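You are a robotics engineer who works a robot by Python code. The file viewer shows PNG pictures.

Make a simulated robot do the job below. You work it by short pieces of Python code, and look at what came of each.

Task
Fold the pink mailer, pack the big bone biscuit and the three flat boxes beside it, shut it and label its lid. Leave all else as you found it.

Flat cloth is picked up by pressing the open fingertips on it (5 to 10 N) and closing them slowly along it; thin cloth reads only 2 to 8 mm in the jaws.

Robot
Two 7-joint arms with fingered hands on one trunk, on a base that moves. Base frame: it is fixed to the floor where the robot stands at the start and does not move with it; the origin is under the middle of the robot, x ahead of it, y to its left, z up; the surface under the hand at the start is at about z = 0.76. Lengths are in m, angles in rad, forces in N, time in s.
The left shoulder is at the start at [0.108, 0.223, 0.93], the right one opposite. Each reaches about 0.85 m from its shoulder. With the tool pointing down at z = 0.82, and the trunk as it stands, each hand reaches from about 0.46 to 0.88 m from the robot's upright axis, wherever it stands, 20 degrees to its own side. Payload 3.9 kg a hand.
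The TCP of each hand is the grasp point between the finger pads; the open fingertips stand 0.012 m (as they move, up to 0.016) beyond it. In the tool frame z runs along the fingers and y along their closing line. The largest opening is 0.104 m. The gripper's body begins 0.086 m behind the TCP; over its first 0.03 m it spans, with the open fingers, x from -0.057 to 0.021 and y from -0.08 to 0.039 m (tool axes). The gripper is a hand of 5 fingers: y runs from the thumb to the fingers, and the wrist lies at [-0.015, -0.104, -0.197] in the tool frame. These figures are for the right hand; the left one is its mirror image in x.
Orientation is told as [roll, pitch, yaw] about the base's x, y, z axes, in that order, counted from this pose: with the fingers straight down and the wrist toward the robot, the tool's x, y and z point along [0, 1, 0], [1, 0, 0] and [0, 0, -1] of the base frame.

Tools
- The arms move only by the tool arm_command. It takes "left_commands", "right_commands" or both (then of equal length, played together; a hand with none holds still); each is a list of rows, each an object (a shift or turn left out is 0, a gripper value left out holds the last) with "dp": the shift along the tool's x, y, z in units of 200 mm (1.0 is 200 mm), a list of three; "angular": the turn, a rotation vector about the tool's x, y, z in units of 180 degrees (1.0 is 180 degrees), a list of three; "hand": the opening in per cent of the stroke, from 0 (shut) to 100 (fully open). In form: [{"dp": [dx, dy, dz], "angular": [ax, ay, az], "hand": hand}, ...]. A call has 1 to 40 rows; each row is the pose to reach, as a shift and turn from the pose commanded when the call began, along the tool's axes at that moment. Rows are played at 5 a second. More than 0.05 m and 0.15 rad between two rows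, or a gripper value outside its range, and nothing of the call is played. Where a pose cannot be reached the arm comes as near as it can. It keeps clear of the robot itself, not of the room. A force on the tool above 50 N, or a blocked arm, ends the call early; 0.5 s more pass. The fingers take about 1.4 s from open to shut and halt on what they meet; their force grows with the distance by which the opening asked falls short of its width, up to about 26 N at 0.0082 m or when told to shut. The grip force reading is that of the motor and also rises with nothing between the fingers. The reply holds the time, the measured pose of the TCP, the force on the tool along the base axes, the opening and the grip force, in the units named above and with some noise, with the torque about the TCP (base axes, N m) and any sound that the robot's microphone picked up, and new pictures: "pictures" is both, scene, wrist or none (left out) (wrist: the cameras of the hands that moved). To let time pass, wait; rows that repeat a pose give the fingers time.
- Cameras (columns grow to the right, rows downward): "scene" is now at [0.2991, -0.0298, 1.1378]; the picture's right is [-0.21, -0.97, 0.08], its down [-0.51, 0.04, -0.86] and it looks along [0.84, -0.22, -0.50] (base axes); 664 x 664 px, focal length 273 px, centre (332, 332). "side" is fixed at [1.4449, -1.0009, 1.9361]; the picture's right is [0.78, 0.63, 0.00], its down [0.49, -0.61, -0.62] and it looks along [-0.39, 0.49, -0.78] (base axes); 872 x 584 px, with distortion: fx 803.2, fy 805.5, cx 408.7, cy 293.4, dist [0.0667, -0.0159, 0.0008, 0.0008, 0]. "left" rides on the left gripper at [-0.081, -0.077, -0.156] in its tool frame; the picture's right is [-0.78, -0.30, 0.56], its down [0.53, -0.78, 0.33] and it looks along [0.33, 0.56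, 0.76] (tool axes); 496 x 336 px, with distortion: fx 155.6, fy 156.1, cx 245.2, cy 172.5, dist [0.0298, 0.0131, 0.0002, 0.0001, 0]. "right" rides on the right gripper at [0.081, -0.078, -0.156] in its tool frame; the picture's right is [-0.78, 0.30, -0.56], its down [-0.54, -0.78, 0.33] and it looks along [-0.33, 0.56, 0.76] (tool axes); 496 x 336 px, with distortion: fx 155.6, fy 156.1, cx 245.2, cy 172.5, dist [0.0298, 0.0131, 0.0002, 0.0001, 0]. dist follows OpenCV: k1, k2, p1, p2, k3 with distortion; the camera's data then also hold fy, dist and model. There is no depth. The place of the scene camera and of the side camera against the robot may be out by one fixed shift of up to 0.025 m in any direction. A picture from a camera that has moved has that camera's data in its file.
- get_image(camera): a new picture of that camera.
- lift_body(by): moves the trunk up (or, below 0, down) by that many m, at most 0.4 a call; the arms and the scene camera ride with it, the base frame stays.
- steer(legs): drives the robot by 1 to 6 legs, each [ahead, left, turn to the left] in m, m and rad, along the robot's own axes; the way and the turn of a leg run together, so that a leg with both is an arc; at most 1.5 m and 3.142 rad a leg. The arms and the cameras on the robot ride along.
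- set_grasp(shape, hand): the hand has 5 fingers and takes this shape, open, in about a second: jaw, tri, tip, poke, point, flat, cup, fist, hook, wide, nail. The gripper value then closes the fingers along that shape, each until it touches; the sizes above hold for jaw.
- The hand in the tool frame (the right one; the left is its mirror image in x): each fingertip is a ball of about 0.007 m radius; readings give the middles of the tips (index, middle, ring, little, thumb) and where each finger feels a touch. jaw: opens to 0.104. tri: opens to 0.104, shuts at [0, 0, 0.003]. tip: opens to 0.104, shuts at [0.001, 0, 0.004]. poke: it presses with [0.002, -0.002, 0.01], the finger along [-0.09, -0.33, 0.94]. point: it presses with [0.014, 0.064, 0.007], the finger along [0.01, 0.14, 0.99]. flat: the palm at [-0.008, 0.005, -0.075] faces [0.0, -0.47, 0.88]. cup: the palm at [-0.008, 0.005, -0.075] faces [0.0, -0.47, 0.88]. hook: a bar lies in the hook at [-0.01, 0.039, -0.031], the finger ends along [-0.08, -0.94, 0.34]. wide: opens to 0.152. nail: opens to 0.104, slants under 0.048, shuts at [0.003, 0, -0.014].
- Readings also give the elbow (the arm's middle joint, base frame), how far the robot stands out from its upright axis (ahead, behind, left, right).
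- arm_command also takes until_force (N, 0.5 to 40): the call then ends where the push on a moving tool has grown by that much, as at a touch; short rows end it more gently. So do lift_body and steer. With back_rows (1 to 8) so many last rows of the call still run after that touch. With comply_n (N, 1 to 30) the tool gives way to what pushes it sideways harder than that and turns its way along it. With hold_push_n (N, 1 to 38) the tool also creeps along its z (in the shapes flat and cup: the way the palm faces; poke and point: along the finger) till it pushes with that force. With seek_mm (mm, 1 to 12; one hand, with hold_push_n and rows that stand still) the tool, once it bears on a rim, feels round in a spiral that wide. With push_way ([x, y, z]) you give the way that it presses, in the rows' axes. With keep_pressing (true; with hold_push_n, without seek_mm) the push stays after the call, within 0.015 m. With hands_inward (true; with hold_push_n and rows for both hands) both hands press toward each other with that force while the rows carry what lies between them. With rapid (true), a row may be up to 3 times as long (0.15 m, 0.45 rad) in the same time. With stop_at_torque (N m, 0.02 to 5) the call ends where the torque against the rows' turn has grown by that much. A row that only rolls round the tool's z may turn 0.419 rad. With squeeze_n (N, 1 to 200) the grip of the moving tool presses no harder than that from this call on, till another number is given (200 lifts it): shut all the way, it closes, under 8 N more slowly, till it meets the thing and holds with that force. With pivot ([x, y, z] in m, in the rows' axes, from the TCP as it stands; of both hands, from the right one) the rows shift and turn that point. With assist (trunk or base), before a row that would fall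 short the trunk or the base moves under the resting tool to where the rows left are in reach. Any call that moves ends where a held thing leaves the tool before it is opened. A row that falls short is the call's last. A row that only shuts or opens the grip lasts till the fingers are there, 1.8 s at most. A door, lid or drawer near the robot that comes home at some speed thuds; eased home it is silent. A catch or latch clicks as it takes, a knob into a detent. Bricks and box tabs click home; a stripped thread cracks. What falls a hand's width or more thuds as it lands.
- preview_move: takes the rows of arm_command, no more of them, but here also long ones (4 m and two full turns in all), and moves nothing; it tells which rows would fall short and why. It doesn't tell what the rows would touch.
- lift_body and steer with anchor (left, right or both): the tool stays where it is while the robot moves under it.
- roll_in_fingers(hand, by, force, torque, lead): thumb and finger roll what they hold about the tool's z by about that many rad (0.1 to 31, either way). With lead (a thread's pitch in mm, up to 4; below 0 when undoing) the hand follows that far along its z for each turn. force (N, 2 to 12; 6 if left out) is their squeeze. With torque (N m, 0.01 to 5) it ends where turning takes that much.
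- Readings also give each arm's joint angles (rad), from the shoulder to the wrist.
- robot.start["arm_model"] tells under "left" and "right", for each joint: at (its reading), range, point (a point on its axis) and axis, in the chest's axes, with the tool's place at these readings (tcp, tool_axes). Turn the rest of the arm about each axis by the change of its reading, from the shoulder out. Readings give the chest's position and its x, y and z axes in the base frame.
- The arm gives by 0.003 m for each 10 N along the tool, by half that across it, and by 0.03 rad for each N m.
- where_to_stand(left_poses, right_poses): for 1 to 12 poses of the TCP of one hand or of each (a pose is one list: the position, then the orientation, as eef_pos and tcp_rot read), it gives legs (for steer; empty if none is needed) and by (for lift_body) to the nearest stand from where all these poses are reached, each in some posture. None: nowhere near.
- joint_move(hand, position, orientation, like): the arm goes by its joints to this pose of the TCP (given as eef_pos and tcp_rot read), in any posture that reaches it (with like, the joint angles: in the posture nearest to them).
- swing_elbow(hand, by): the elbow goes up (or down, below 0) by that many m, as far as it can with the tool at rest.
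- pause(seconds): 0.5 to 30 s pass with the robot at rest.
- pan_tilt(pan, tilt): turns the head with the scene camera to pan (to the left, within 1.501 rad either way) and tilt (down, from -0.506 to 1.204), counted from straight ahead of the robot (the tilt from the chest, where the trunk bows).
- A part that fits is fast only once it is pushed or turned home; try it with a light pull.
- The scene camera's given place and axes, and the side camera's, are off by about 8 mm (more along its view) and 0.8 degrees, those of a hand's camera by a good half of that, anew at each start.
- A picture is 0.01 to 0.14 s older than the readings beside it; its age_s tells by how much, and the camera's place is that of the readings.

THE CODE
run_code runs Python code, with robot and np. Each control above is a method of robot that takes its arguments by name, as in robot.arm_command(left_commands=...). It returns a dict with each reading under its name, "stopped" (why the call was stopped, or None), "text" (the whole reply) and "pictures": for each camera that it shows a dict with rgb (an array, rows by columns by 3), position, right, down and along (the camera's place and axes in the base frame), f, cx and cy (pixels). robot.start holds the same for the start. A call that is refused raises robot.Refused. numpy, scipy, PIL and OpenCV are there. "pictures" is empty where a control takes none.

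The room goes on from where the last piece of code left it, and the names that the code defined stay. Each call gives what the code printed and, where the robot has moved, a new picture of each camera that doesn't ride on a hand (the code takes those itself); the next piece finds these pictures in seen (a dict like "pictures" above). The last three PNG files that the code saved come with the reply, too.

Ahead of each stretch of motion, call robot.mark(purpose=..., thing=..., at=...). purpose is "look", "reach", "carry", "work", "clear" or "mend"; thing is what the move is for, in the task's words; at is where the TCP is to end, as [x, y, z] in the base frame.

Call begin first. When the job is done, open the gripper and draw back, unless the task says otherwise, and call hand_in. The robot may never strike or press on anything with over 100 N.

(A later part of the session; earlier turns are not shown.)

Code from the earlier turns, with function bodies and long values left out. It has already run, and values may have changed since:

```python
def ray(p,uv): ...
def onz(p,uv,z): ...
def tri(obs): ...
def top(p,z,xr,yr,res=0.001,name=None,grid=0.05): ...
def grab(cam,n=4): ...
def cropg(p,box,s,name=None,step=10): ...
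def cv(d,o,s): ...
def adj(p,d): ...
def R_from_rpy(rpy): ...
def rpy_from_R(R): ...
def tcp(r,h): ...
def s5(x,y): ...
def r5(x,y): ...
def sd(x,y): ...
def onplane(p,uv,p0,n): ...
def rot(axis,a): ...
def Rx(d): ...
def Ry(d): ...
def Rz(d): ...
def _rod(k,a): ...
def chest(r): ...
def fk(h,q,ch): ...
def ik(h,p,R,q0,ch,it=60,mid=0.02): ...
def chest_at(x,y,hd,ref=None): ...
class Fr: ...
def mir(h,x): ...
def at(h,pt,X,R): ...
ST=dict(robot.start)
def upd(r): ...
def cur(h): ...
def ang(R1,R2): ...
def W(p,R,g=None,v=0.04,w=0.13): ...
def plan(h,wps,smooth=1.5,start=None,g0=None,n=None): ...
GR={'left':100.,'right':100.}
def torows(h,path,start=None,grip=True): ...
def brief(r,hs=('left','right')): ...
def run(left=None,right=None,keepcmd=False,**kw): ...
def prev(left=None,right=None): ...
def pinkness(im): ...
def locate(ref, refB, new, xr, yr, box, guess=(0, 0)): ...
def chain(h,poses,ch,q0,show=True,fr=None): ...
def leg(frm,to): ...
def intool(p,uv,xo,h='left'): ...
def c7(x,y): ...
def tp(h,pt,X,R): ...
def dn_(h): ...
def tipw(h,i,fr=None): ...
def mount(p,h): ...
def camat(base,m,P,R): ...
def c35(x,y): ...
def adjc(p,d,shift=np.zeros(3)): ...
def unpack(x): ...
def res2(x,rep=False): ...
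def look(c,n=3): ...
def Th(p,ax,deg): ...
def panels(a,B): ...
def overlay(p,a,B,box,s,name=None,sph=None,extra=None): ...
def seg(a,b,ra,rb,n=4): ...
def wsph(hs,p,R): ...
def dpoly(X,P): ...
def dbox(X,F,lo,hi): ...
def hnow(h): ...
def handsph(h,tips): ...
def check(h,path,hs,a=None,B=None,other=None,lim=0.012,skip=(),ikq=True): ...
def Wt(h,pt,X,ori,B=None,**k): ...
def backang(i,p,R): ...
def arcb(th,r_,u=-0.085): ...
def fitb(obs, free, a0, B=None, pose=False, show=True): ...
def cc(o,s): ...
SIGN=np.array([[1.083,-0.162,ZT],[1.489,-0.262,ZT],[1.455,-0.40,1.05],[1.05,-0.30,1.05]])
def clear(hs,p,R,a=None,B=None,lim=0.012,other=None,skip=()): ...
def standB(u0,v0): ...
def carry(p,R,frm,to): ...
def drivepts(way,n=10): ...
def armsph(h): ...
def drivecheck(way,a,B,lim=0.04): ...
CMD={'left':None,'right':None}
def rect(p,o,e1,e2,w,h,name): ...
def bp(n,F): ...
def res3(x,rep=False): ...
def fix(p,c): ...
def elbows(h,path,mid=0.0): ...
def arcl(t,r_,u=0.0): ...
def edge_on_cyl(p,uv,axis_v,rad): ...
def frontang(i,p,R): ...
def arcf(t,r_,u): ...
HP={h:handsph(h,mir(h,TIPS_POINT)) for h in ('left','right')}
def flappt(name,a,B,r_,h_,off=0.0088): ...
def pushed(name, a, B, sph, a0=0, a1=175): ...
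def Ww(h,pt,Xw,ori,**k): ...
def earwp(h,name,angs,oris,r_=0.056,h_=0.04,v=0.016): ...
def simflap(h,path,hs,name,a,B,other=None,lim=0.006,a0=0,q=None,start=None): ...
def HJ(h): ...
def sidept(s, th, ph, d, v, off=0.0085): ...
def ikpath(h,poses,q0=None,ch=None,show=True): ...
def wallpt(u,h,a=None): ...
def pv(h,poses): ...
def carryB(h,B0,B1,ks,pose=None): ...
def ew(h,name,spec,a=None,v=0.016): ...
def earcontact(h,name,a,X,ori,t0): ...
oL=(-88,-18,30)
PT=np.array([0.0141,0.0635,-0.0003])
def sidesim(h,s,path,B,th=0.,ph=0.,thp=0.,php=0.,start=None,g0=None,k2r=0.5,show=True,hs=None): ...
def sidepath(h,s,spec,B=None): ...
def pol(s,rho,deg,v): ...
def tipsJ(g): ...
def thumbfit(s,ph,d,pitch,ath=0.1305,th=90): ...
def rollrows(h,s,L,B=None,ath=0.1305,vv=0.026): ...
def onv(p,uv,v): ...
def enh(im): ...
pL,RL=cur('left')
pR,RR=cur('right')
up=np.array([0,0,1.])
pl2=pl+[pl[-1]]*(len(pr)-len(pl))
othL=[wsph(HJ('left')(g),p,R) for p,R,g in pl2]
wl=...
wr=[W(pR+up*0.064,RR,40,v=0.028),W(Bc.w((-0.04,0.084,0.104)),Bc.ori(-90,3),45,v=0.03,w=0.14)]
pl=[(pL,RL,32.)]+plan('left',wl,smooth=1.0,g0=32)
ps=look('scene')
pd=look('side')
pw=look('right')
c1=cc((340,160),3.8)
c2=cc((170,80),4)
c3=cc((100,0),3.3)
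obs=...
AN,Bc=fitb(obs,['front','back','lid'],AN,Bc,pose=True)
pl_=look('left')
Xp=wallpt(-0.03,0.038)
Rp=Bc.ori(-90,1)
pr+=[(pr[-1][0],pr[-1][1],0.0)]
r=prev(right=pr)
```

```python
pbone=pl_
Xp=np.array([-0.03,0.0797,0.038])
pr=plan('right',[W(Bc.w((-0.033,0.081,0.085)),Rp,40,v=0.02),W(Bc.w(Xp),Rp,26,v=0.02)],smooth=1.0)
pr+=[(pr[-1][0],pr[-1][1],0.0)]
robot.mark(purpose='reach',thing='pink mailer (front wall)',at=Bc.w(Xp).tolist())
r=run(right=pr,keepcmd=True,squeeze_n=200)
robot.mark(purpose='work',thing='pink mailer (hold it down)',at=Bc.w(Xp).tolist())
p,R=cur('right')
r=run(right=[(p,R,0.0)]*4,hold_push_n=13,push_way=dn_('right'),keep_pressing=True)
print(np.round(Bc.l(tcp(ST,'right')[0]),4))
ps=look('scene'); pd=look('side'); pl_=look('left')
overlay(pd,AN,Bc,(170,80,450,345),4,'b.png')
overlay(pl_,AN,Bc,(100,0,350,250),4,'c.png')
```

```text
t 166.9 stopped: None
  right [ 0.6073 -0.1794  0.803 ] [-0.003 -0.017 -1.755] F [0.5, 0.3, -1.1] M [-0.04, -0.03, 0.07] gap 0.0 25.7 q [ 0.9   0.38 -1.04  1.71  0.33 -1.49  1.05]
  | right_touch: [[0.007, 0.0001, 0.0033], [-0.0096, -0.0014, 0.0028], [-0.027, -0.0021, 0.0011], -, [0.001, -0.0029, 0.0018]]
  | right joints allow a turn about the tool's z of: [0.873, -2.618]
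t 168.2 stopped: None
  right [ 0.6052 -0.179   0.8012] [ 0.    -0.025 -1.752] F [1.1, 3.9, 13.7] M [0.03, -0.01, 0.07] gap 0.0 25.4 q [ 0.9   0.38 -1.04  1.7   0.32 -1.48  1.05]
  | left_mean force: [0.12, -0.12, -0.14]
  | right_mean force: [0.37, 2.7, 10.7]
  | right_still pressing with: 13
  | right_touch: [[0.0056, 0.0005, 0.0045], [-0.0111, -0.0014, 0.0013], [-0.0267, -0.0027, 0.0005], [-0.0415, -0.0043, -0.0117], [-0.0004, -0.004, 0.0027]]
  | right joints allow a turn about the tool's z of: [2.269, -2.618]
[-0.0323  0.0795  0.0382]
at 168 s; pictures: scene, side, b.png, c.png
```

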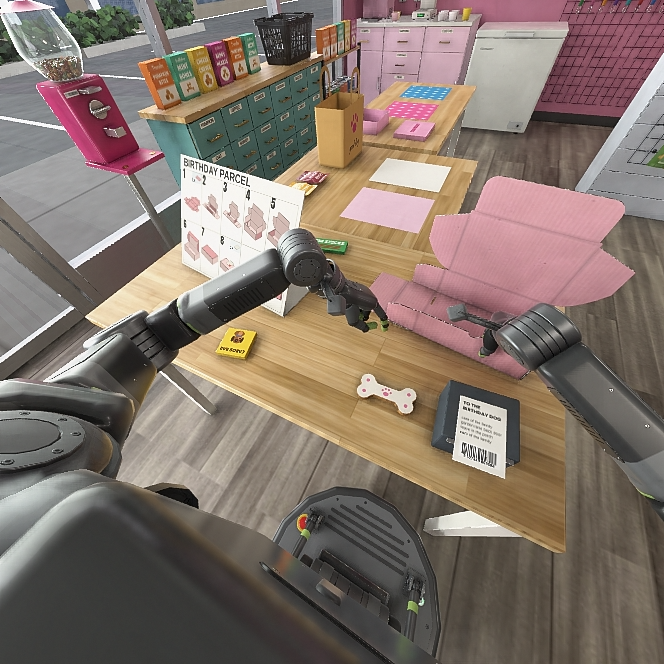

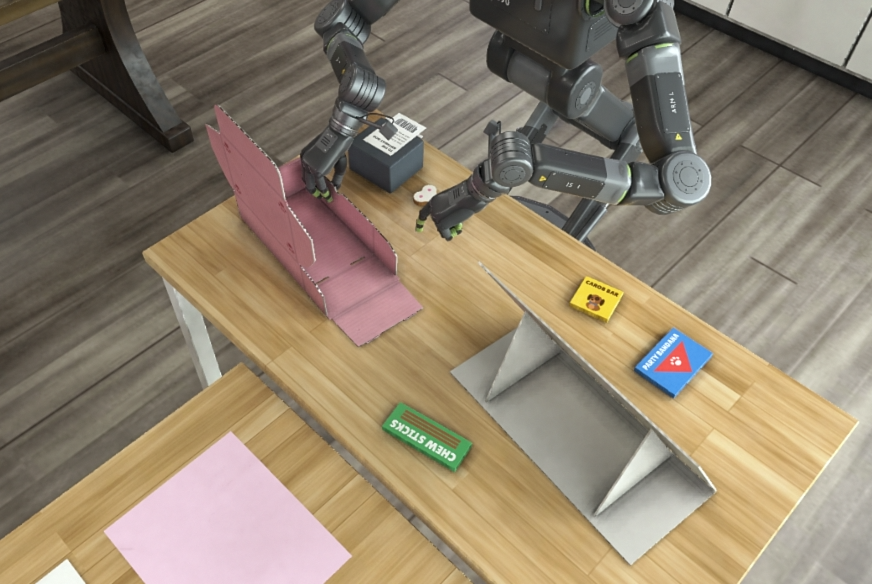

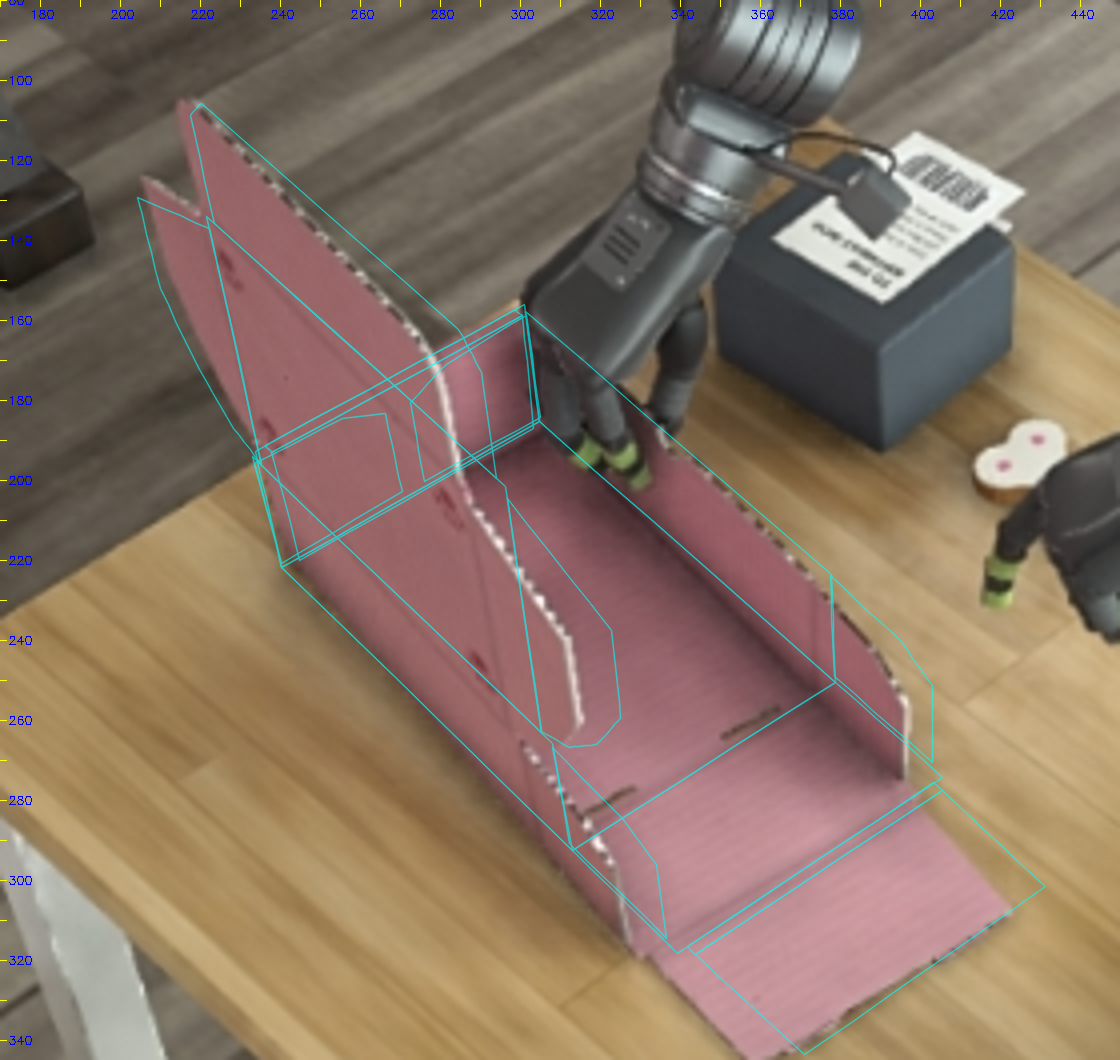

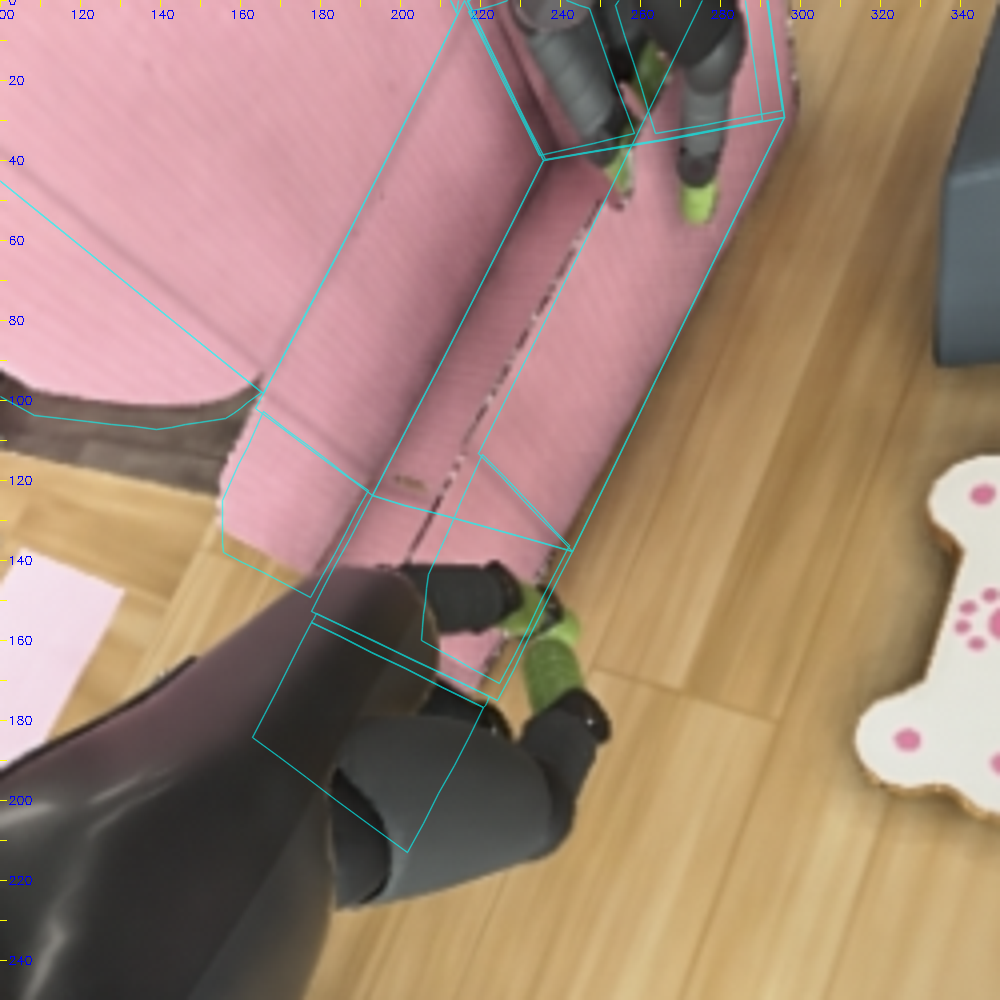

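```python
print(ST['left_fingertips'],ST['left_finger_gap'])
c2=cc((170,80),4)
obs=[(pd,'iF',2,c2(1012,911)),(pd,'iF',1,(360.3,346.3)),(pd,'eFF',2,c2(906,700)),(pd,'eFF',1,c2(904,779)),(pd,'eBF',2,c2(614,870)),(pd,'wN',4,c2(143,176)),(pd,'wF',4,c2(568,636))]
AN,Bc=fitb(obs,['front','back','lid'],AN,Bc,pose=True); print(Bc.c,Bc.yaw)
overlay(ps,AN,Bc,(340,160,640,430),3.8,'a.png')
overlay(pd,AN,Bc,(250,130,370,230),9,'b.png')
overlay(pl_,AN,Bc,(190,0,320,90),8,'c.png')
```

```text
[[-0.0142, 0.0634, 0.0001], [0.0098, -0.0083, -0.0578], [0.0247, -0.0087, -0.0624], [0.0365, -0.0097, -0.0675], [-0.0182, 0.031, -0.027]] 0.0961
{'front': 90.8, 'back': 87.3, 'lid': 3.5} pose [-4.6 -1.9 -3.6] res [0.0, -0.5, -1.4, 0.2, 0.2, 0.5, 1.3, -0.3, -0.0, -0.1, -0.2, 0.9, 0.3, -0.6]
[ 0.61803456 -0.26489536  0.7629511 ] -0.24437715007124317
at 168 s; pictures: a.png, b.png, c.png
```

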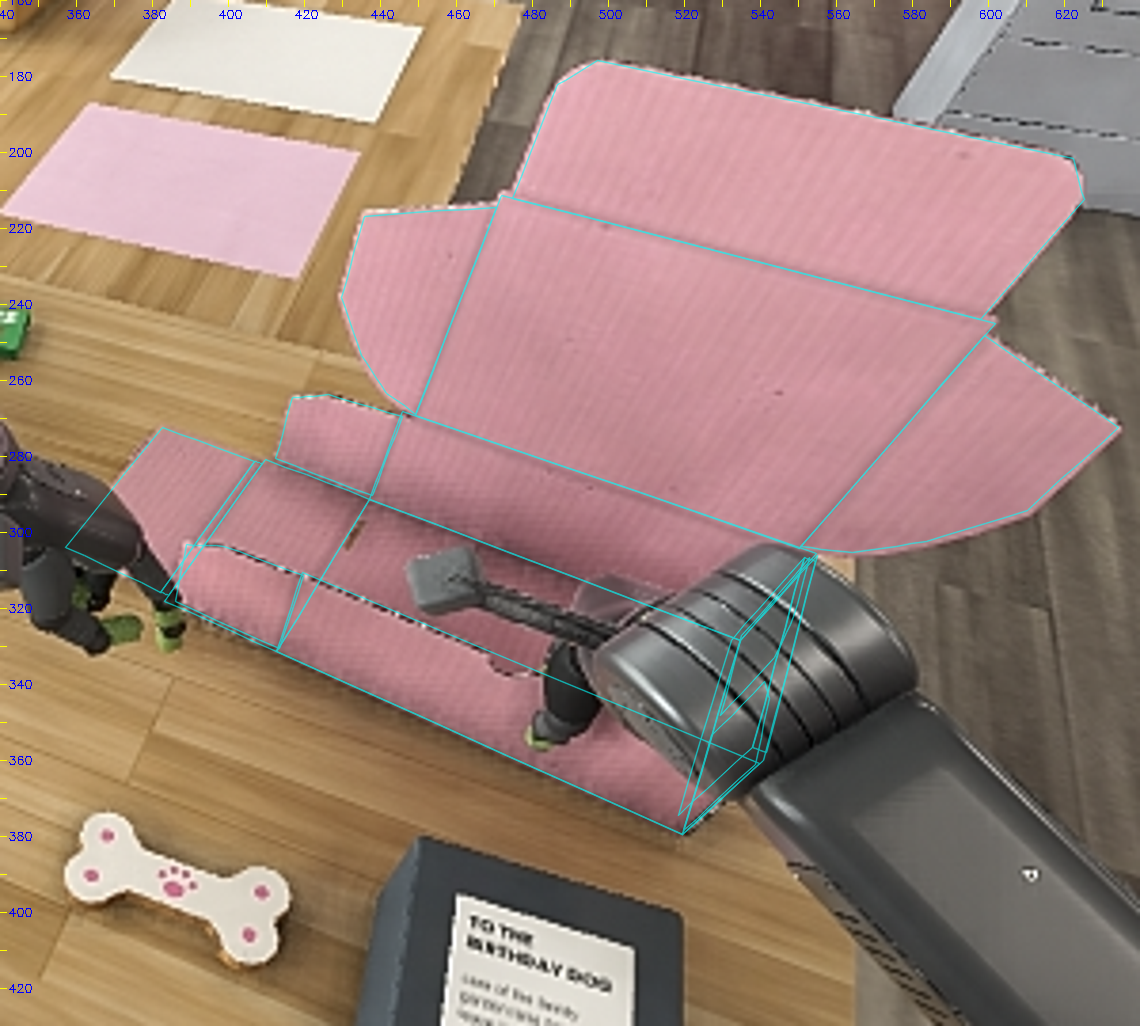

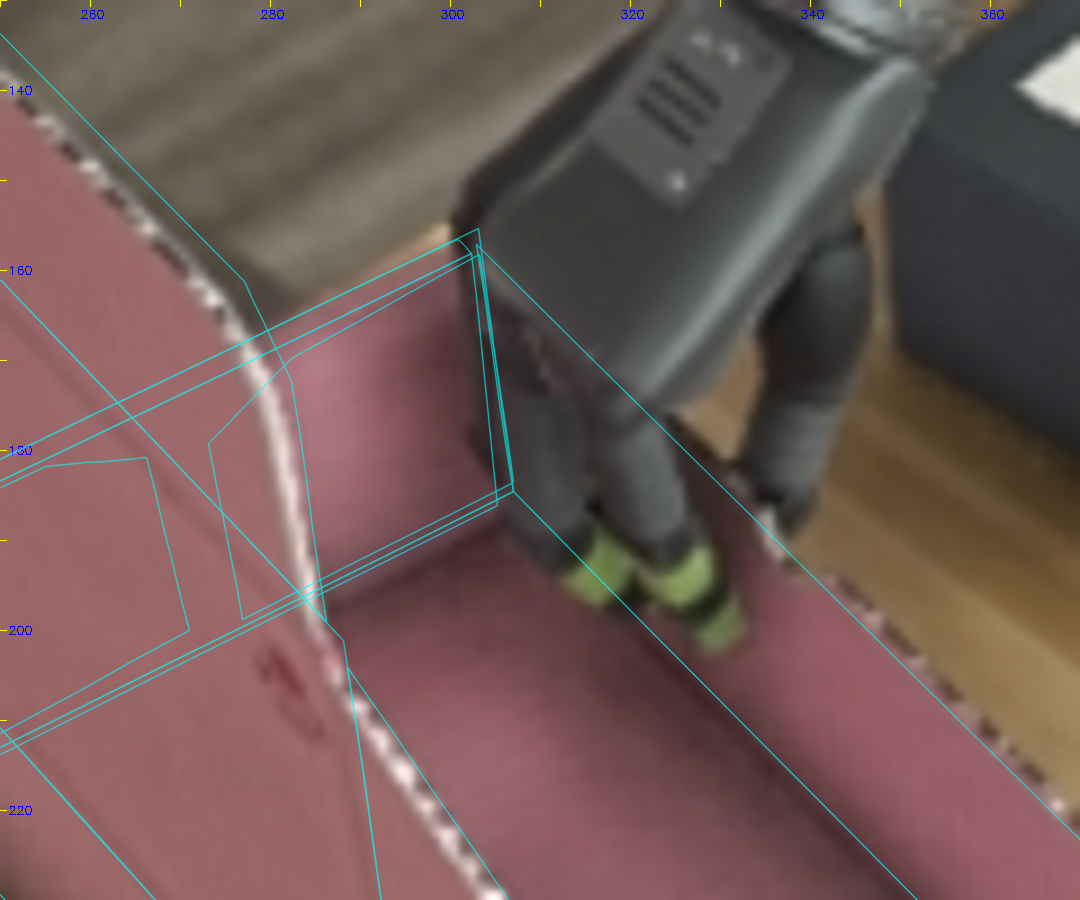

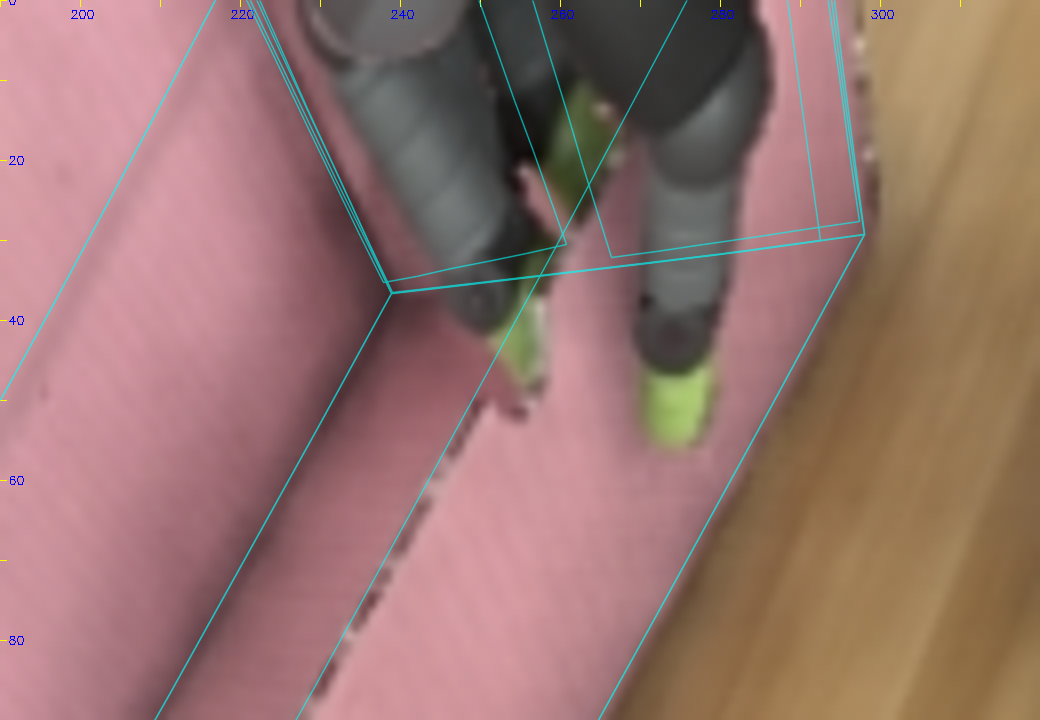

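```python
mo=lambda o:(-180-o[0],o[1],-(o[2] if len(o)>2 else 0))
CMD['left']=None; GR['left']=100; HP['left']=hnow('left')
othR=wsph(hnow('right'),*tcp(ST,'right'))
print(tipw('left',0))
wps=[Wt('left',PT,(0.186,0.105,0.03),mo((-50,-5,5)),v=0.022)]
wps+=ew('left','eFF',[(t,r_,h_,mo(o)) for t,r_,h_,o in [(0,0.062,0.024,(-48,-5,5)),(22,0.062,0.024,(-42,-5,5)),(46,0.062,0.026,(-35,-5,5)),(70,0.062,0.028,(-28,-6,3)),(92,0.062,0.03,(-20,-7,2)),(113,0.062,0.031,(-14,-8,0)),(132,0.062,0.031,(-12,-8,0))]],AN,v=0.018)
wps[-1]['v']=0.013; wps+=[{**wps[-1],'t':1.2}]
wps+=[Wt('left',PT,(0.138,0.018,0.032),mo((-22,-8,3)),v=0.022),Wt('left',PT,(0.2,-0.04,0.03),mo((-50,-9,10)),v=0.035),Wt('left',PT,(0.21,-0.088,0.025),mo((-75,-14,22)),v=0.03),Wt('left',PT,(0.191,-0.099,0.018),mo(oL),v=0.02)]
pl=plan('left',wps,smooth=1.2)
q=simflap('left',pl,HP['left'],'eFF',AN,Bc,othR,lim=0.008)
check('left',pl,HP['left'],None,Bc,None,lim=0.01)
r=prev(left=pl)
def armsign(h,path,q0=None):
    q=np.array(ST[h+'_joint angles']) if q0 is None else q0; out=[]
    for p,R,g in path:
        q,e,an,P=ik(h,p,R,q,chest(ST),30,0.0); arm=np.array(seg(P[3],P[5],0.06,0.05,10)); out.append(int(1000*(dpoly(arm[:,:3],SIGN)-arm[:,3]).min()))
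    print('arm-sign',out); return q
armsign('left',pl)
```

```text
[0.167  0.1543 0.0604]
    22 132 {'ik': (np.float64(0.004), np.float64(0.01))}
    23 132 {'eBF': ('idx3', 8), 'ik': (np.float64(0.013), np.float64(0.01))}
    24 132 {'eBF': ('idx3', 5), 'ik': (np.float64(0.019), np.float64(0.02))}
    25 132 {'eBF': ('idx3', 5), 'ik': (np.float64(0.023), np.float64(0.02))}
    26 132 {'eBF': ('idx3', 6), 'ik': (np.float64(0.024), np.float64(0.02))}
    27 132 {'eBF': ('th3', 4), 'ik': (np.float64(0.024), np.float64(0.02))}
eFF [0, 0, 0, 0, 4, 17, 30, 44, 58, 72, 87, 102, 117, 129, 132, 132, 132, 132, 132, 132, 132, 132, 132, 132, 132, 132, 132, 132] q [ 1.36  0.12 -0.79  0.05  1.42 -1.14 -0.33] elbow [ 0.95 -0.03  1.06]
    left 22 {'ik': (np.float64(0.004), np.float64(0.01))}
    left 23 {'ik': (np.float64(0.014), np.float64(0.01))}
    left 24 {'ik': (np.float64(0.021), np.float64(0.02))}
    left 25 {'ik': (np.float64(0.025), np.float64(0.02))}
    left 26 {'ik': (np.float64(0.026), np.float64(0.02))}
    left 27 {'ik': (np.float64(0.026), np.float64(0.02))}
    left 28 rows, end q [ 1.28  0.21 -0.84  0.3   1.43 -1.15 -0.19] elbow [ 0.98 -0.03  1.04]
28 rows: left hand would fall short: row 24, 25, 26, 27, 28 (row 24: the arm is stretched; short by 0.01 m and 0.105 rad; the last pose is in reach with the trunk moved by -0.15 m; with assist the robot looks for a place from which the rows are in reach)
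left fingertips at the last pose, as now bent (base frame): [[0.781, -0.407, 0.78], [0.851, -0.376, 0.835], [0.866, -0.38, 0.831], [0.878, -0.384, 0.83], [0.8, -0.39, 0.813]]
arm-sign [145, 123, 101, 83, 71, 60, 54, 52, 60, 70, 85, 102, 116, 125, 127, 118, 100, 84, 71, 60, 50, 44, 50, 50, 50, 53, 58, 60]
at 168 s; pictures: scene, side
```

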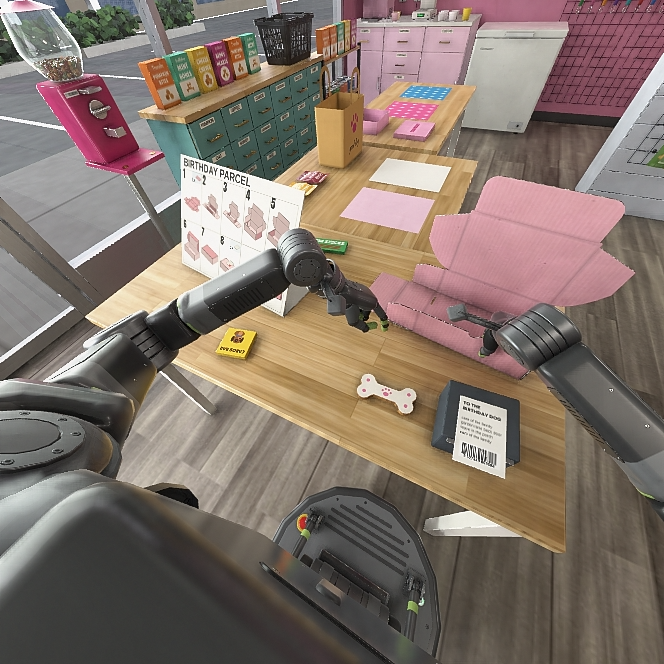

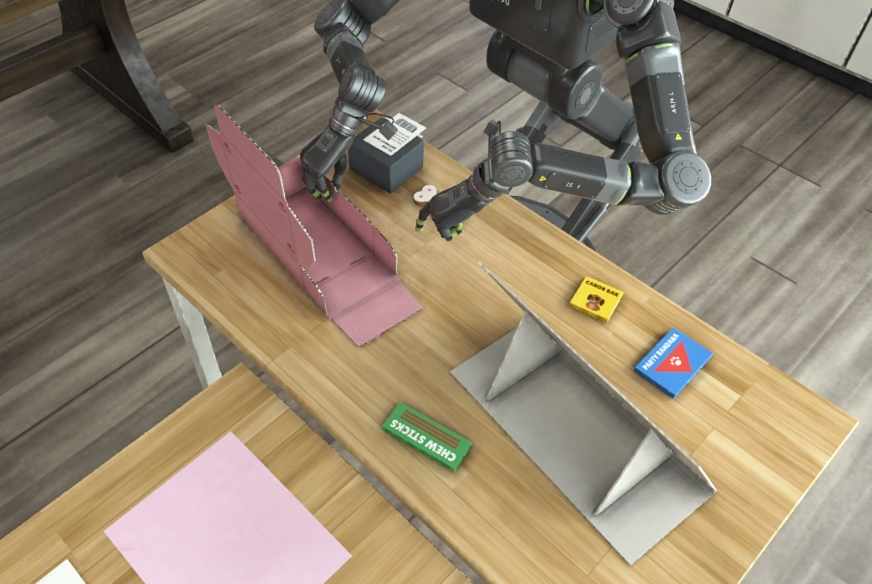

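```python
oB=(-90,-5,12)
wps=[Wt('left',PT,(0.186,0.105,0.03),mo((-50,-5,5)),v=0.022)]
wps+=ew('left','eFF',[(t,r_,h_,mo(o)) for t,r_,h_,o in [(0,0.062,0.024,(-48,-5,5)),(22,0.062,0.024,(-42,-5,5)),(46,0.062,0.026,(-35,-5,5)),(70,0.062,0.028,(-28,-6,3)),(92,0.062,0.03,(-22,-7,2)),(113,0.062,0.031,(-17,-8,0)),(132,0.062,0.031,(-16,-8,0))]],AN,v=0.018)
wps[-1]['v']=0.013; wps+=[{**wps[-1],'t':1.2}]
wps+=[Wt('left',PT,(0.138,0.018,0.032),mo((-30,-7,3)),v=0.022),Wt('left',PT,(0.203,-0.035,0.03),mo((-62,-5,8)),v=0.035),Wt('left',PT,(0.212,-0.09,0.026),mo((-86,-5,12)),v=0.03),Wt('left',PT,(0.205,-0.102,0.024),mo(oB),v=0.018),Wt('left',PT,(0.187,-0.101,0.022),mo(oB),v=0.018)]
pl=plan('left',wps,smooth=1.2)
q=simflap('left',pl,HP['left'],'eFF',AN,Bc,othR,lim=0.008)
r=prev(left=pl); armsign('left',pl)
w2=ew('left','eBF',[(t,r_,h_,mo(o)) for t,r_,h_,o in [(6,0.063,0.02,oB),(25,0.063,0.018,(-88,-7,15)),(48,0.063,0.017,(-84,-9,17)),(70,0.063,0.017,(-78,-10,17)),(92,0.062,0.018,(-70,-9,15)),(113,0.062,0.019,(-63,-8,13)),(132,0.062,0.02,(-58,-7,11))]],{**AN,'back':89},v=0.018)
w2[-1]['v']=0.013; w2+=[{**w2[-1],'t':1.2}]
w2+=[Wt('left',PT,(0.14,-0.018,0.026),mo((-60,-4,9)),v=0.022),Wt('left',PT,(0.215,0.06,0.032),mo((-72,16,3)),v=0.035),Wt('left',PT,(0.245,0.108,0.018),mo((-80,31,0)),v=0.03)]
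pl2=plan('left',w2,smooth=1.2,start=pl[-1][:2])
q=simflap('left',pl2,HP['left'],'eBF',{**AN,'back':89,'eFF':86},Bc,othR,lim=0.008,q=q,start=pl[-1][:2]); armsign('left',pl2,q)
```

```text
24 132 {'eBF': ('idx3', 7)}
    26 132 {'eBF': ('idx2', 2)}
    27 132 {'eBF': ('idx1', -2)}
eFF [0, 0, 0, 0, 4, 17, 31, 44, 58, 72, 88, 103, 118, 129, 132, 132, 132, 132, 132, 132, 132, 132, 132, 132, 132, 132, 132, 132] q [ 1.09  0.29 -0.79  0.85  0.85 -1.03  0.28] elbow [ 1.01 -0.    0.98]
28 rows: every row is in reach
left fingertips at the last pose, as now bent (base frame): [[0.776, -0.408, 0.784], [0.828, -0.353, 0.842], [0.843, -0.356, 0.843], [0.855, -0.359, 0.845], [0.785, -0.38, 0.814]]
arm-sign [145, 123, 101, 83, 71, 60, 54, 52, 60, 70, 86, 102, 116, 124, 125, 114, 96, 80, 70, 61, 54, 48, 52, 59, 67, 80, 95, 100]
    6 109 {'eFF': ('th3', -7)}
    7 123 {'eFF': ('th2', -10)}
    8 132 {'eFF': ('th2', -6)}
    9 132 {'eFF': ('th2', -7)}
    10 132 {'eFF': ('th3', -6)}
    18 132 {'table': ('th2', 6)}
eBF [7, 20, 31, 48, 69, 90, 109, 123, 132, 132, 132, 132, 132, 132, 132, 132, 132, 132, 132] q [ 0.01  0.7  -0.34  1.89  0.19 -0.42  0.47] elbow [1.17 0.25 0.88]
arm-sign [103, 101, 93, 91, 96, 106, 116, 126, 131, 129, 116, 101, 91, 90, 95, 108, 124, 140, 146]
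at 168 s; pictures: scene, side
```

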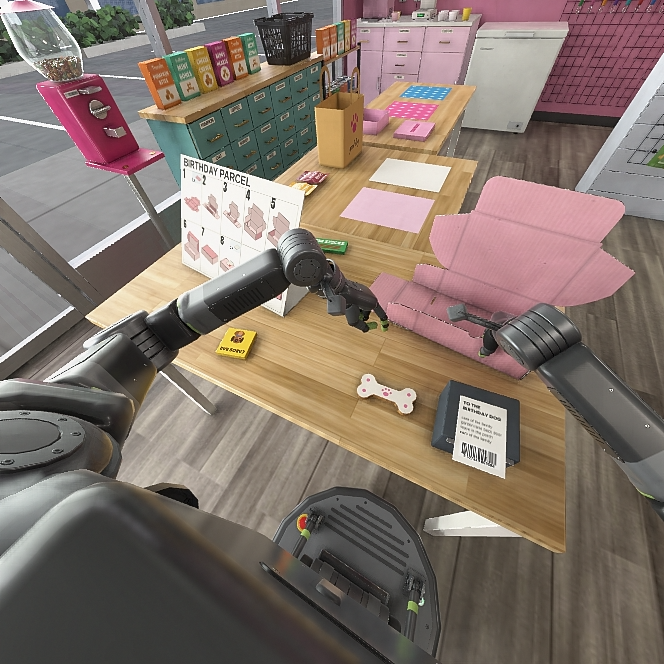

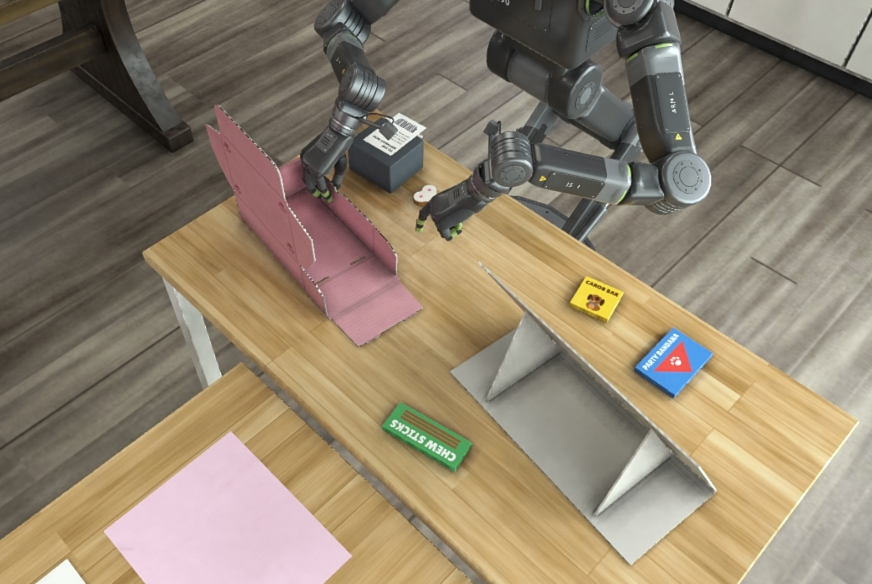

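```python
aB={**AN,'back':89}
wps=[Wt('left',PT,(0.215,0.105,0.048),mo((-64,-5,8)),v=0.035),Wt('left',PT,(0.22,-0.075,0.03),mo((-86,-5,12)),v=0.042),Wt('left',PT,(0.209,-0.103,0.024),mo(oB),v=0.022),Wt('left',PT,(0.187,-0.102,0.022),mo(oB),v=0.018)]
wps+=ew('left','eBF',[(t,r_,h_,mo(o)) for t,r_,h_,o in [(6,0.063,0.02,oB),(25,0.063,0.018,(-88,-7,15)),(48,0.063,0.017,(-84,-9,17)),(70,0.063,0.017,(-78,-10,17)),(92,0.062,0.018,(-70,-9,15)),(113,0.062,0.019,(-63,-8,13)),(132,0.062,0.02,(-58,-7,11))]],aB,v=0.017)
wps[-1]['v']=0.013; wps+=[{**wps[-1],'t':1.2}]
wps+=[Wt('left',PT,(0.135,-0.015,0.024),mo((-54,-7,10)),v=0.022),Wt('left',PT,(0.205,0.045,0.028),mo((-54,-5,5)),v=0.035)]
pl=plan('left',wps,smooth=1.2)
q=simflap('left',pl,HP['left'],'eBF',aB,Bc,othR,lim=0.008)
r=prev(left=pl); armsign('left',pl)
if 'every row' in r['text']:
    robot.mark(purpose='work',thing='pink mailer (rear left ear)',at=pl[-1][0].tolist())
    r=run(left=pl,keepcmd=True)
    AN['eBF']=86
    ps=look('scene'); pd=look('side'); pl_=look('left')
    overlay(ps,AN,Bc,(340,160,640,430),3.8,'a.png')
    overlay(pd,AN,Bc,(230,160,430,360),5.5,'b.png')
    overlay(pl_,AN,Bc,(100,0,400,280),4,'c.png')
```

```text
eBF [0, 0, 0, 0, 0, 0, 0, 0, 0, 8, 20, 32, 48, 67, 87, 106, 121, 131, 131, 131, 131, 131, 131, 131, 131] q [ 0.85  0.61 -0.67  1.37  1.14 -1.25 -0.32] elbow [1.11 0.05 0.96]
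25 rows: every row is in reach
left fingertips at the last pose, as now bent (base frame): [[0.829, -0.271, 0.79], [0.898, -0.251, 0.852], [0.909, -0.262, 0.854], [0.917, -0.271, 0.858], [0.851, -0.251, 0.82]]
arm-sign [141, 110, 85, 70, 64, 63, 70, 84, 97, 102, 100, 92, 90, 94, 104, 114, 123, 130, 130, 117, 101, 84, 70, 57, 52]
t 174.3 stopped: None
  left [ 0.8885 -0.2418  0.7944] [-0.085  0.084 -2.449] F [0.5, -0.5, -0.3] M [-0.02, -0.03, -0.05] gap 0.0961 0.0 q [ 0.84  0.63 -0.66  1.39  1.14 -1.25 -0.32]
  | right_still pressing with: 13
  | right_touch: [[0.0056, -0.0004, 0.0035], [-0.0115, -0.002, 0.0028], [-0.0277, -0.003, 0.0003], [-0.0426, -0.0035, -0.0129], [0.0011, -0.0036, 0.0026]]
  | left joints allow a turn about the tool's z of: [1.222, -1.92]
at 174 s; pictures: scene, side, a.png, b.png, c.png
```

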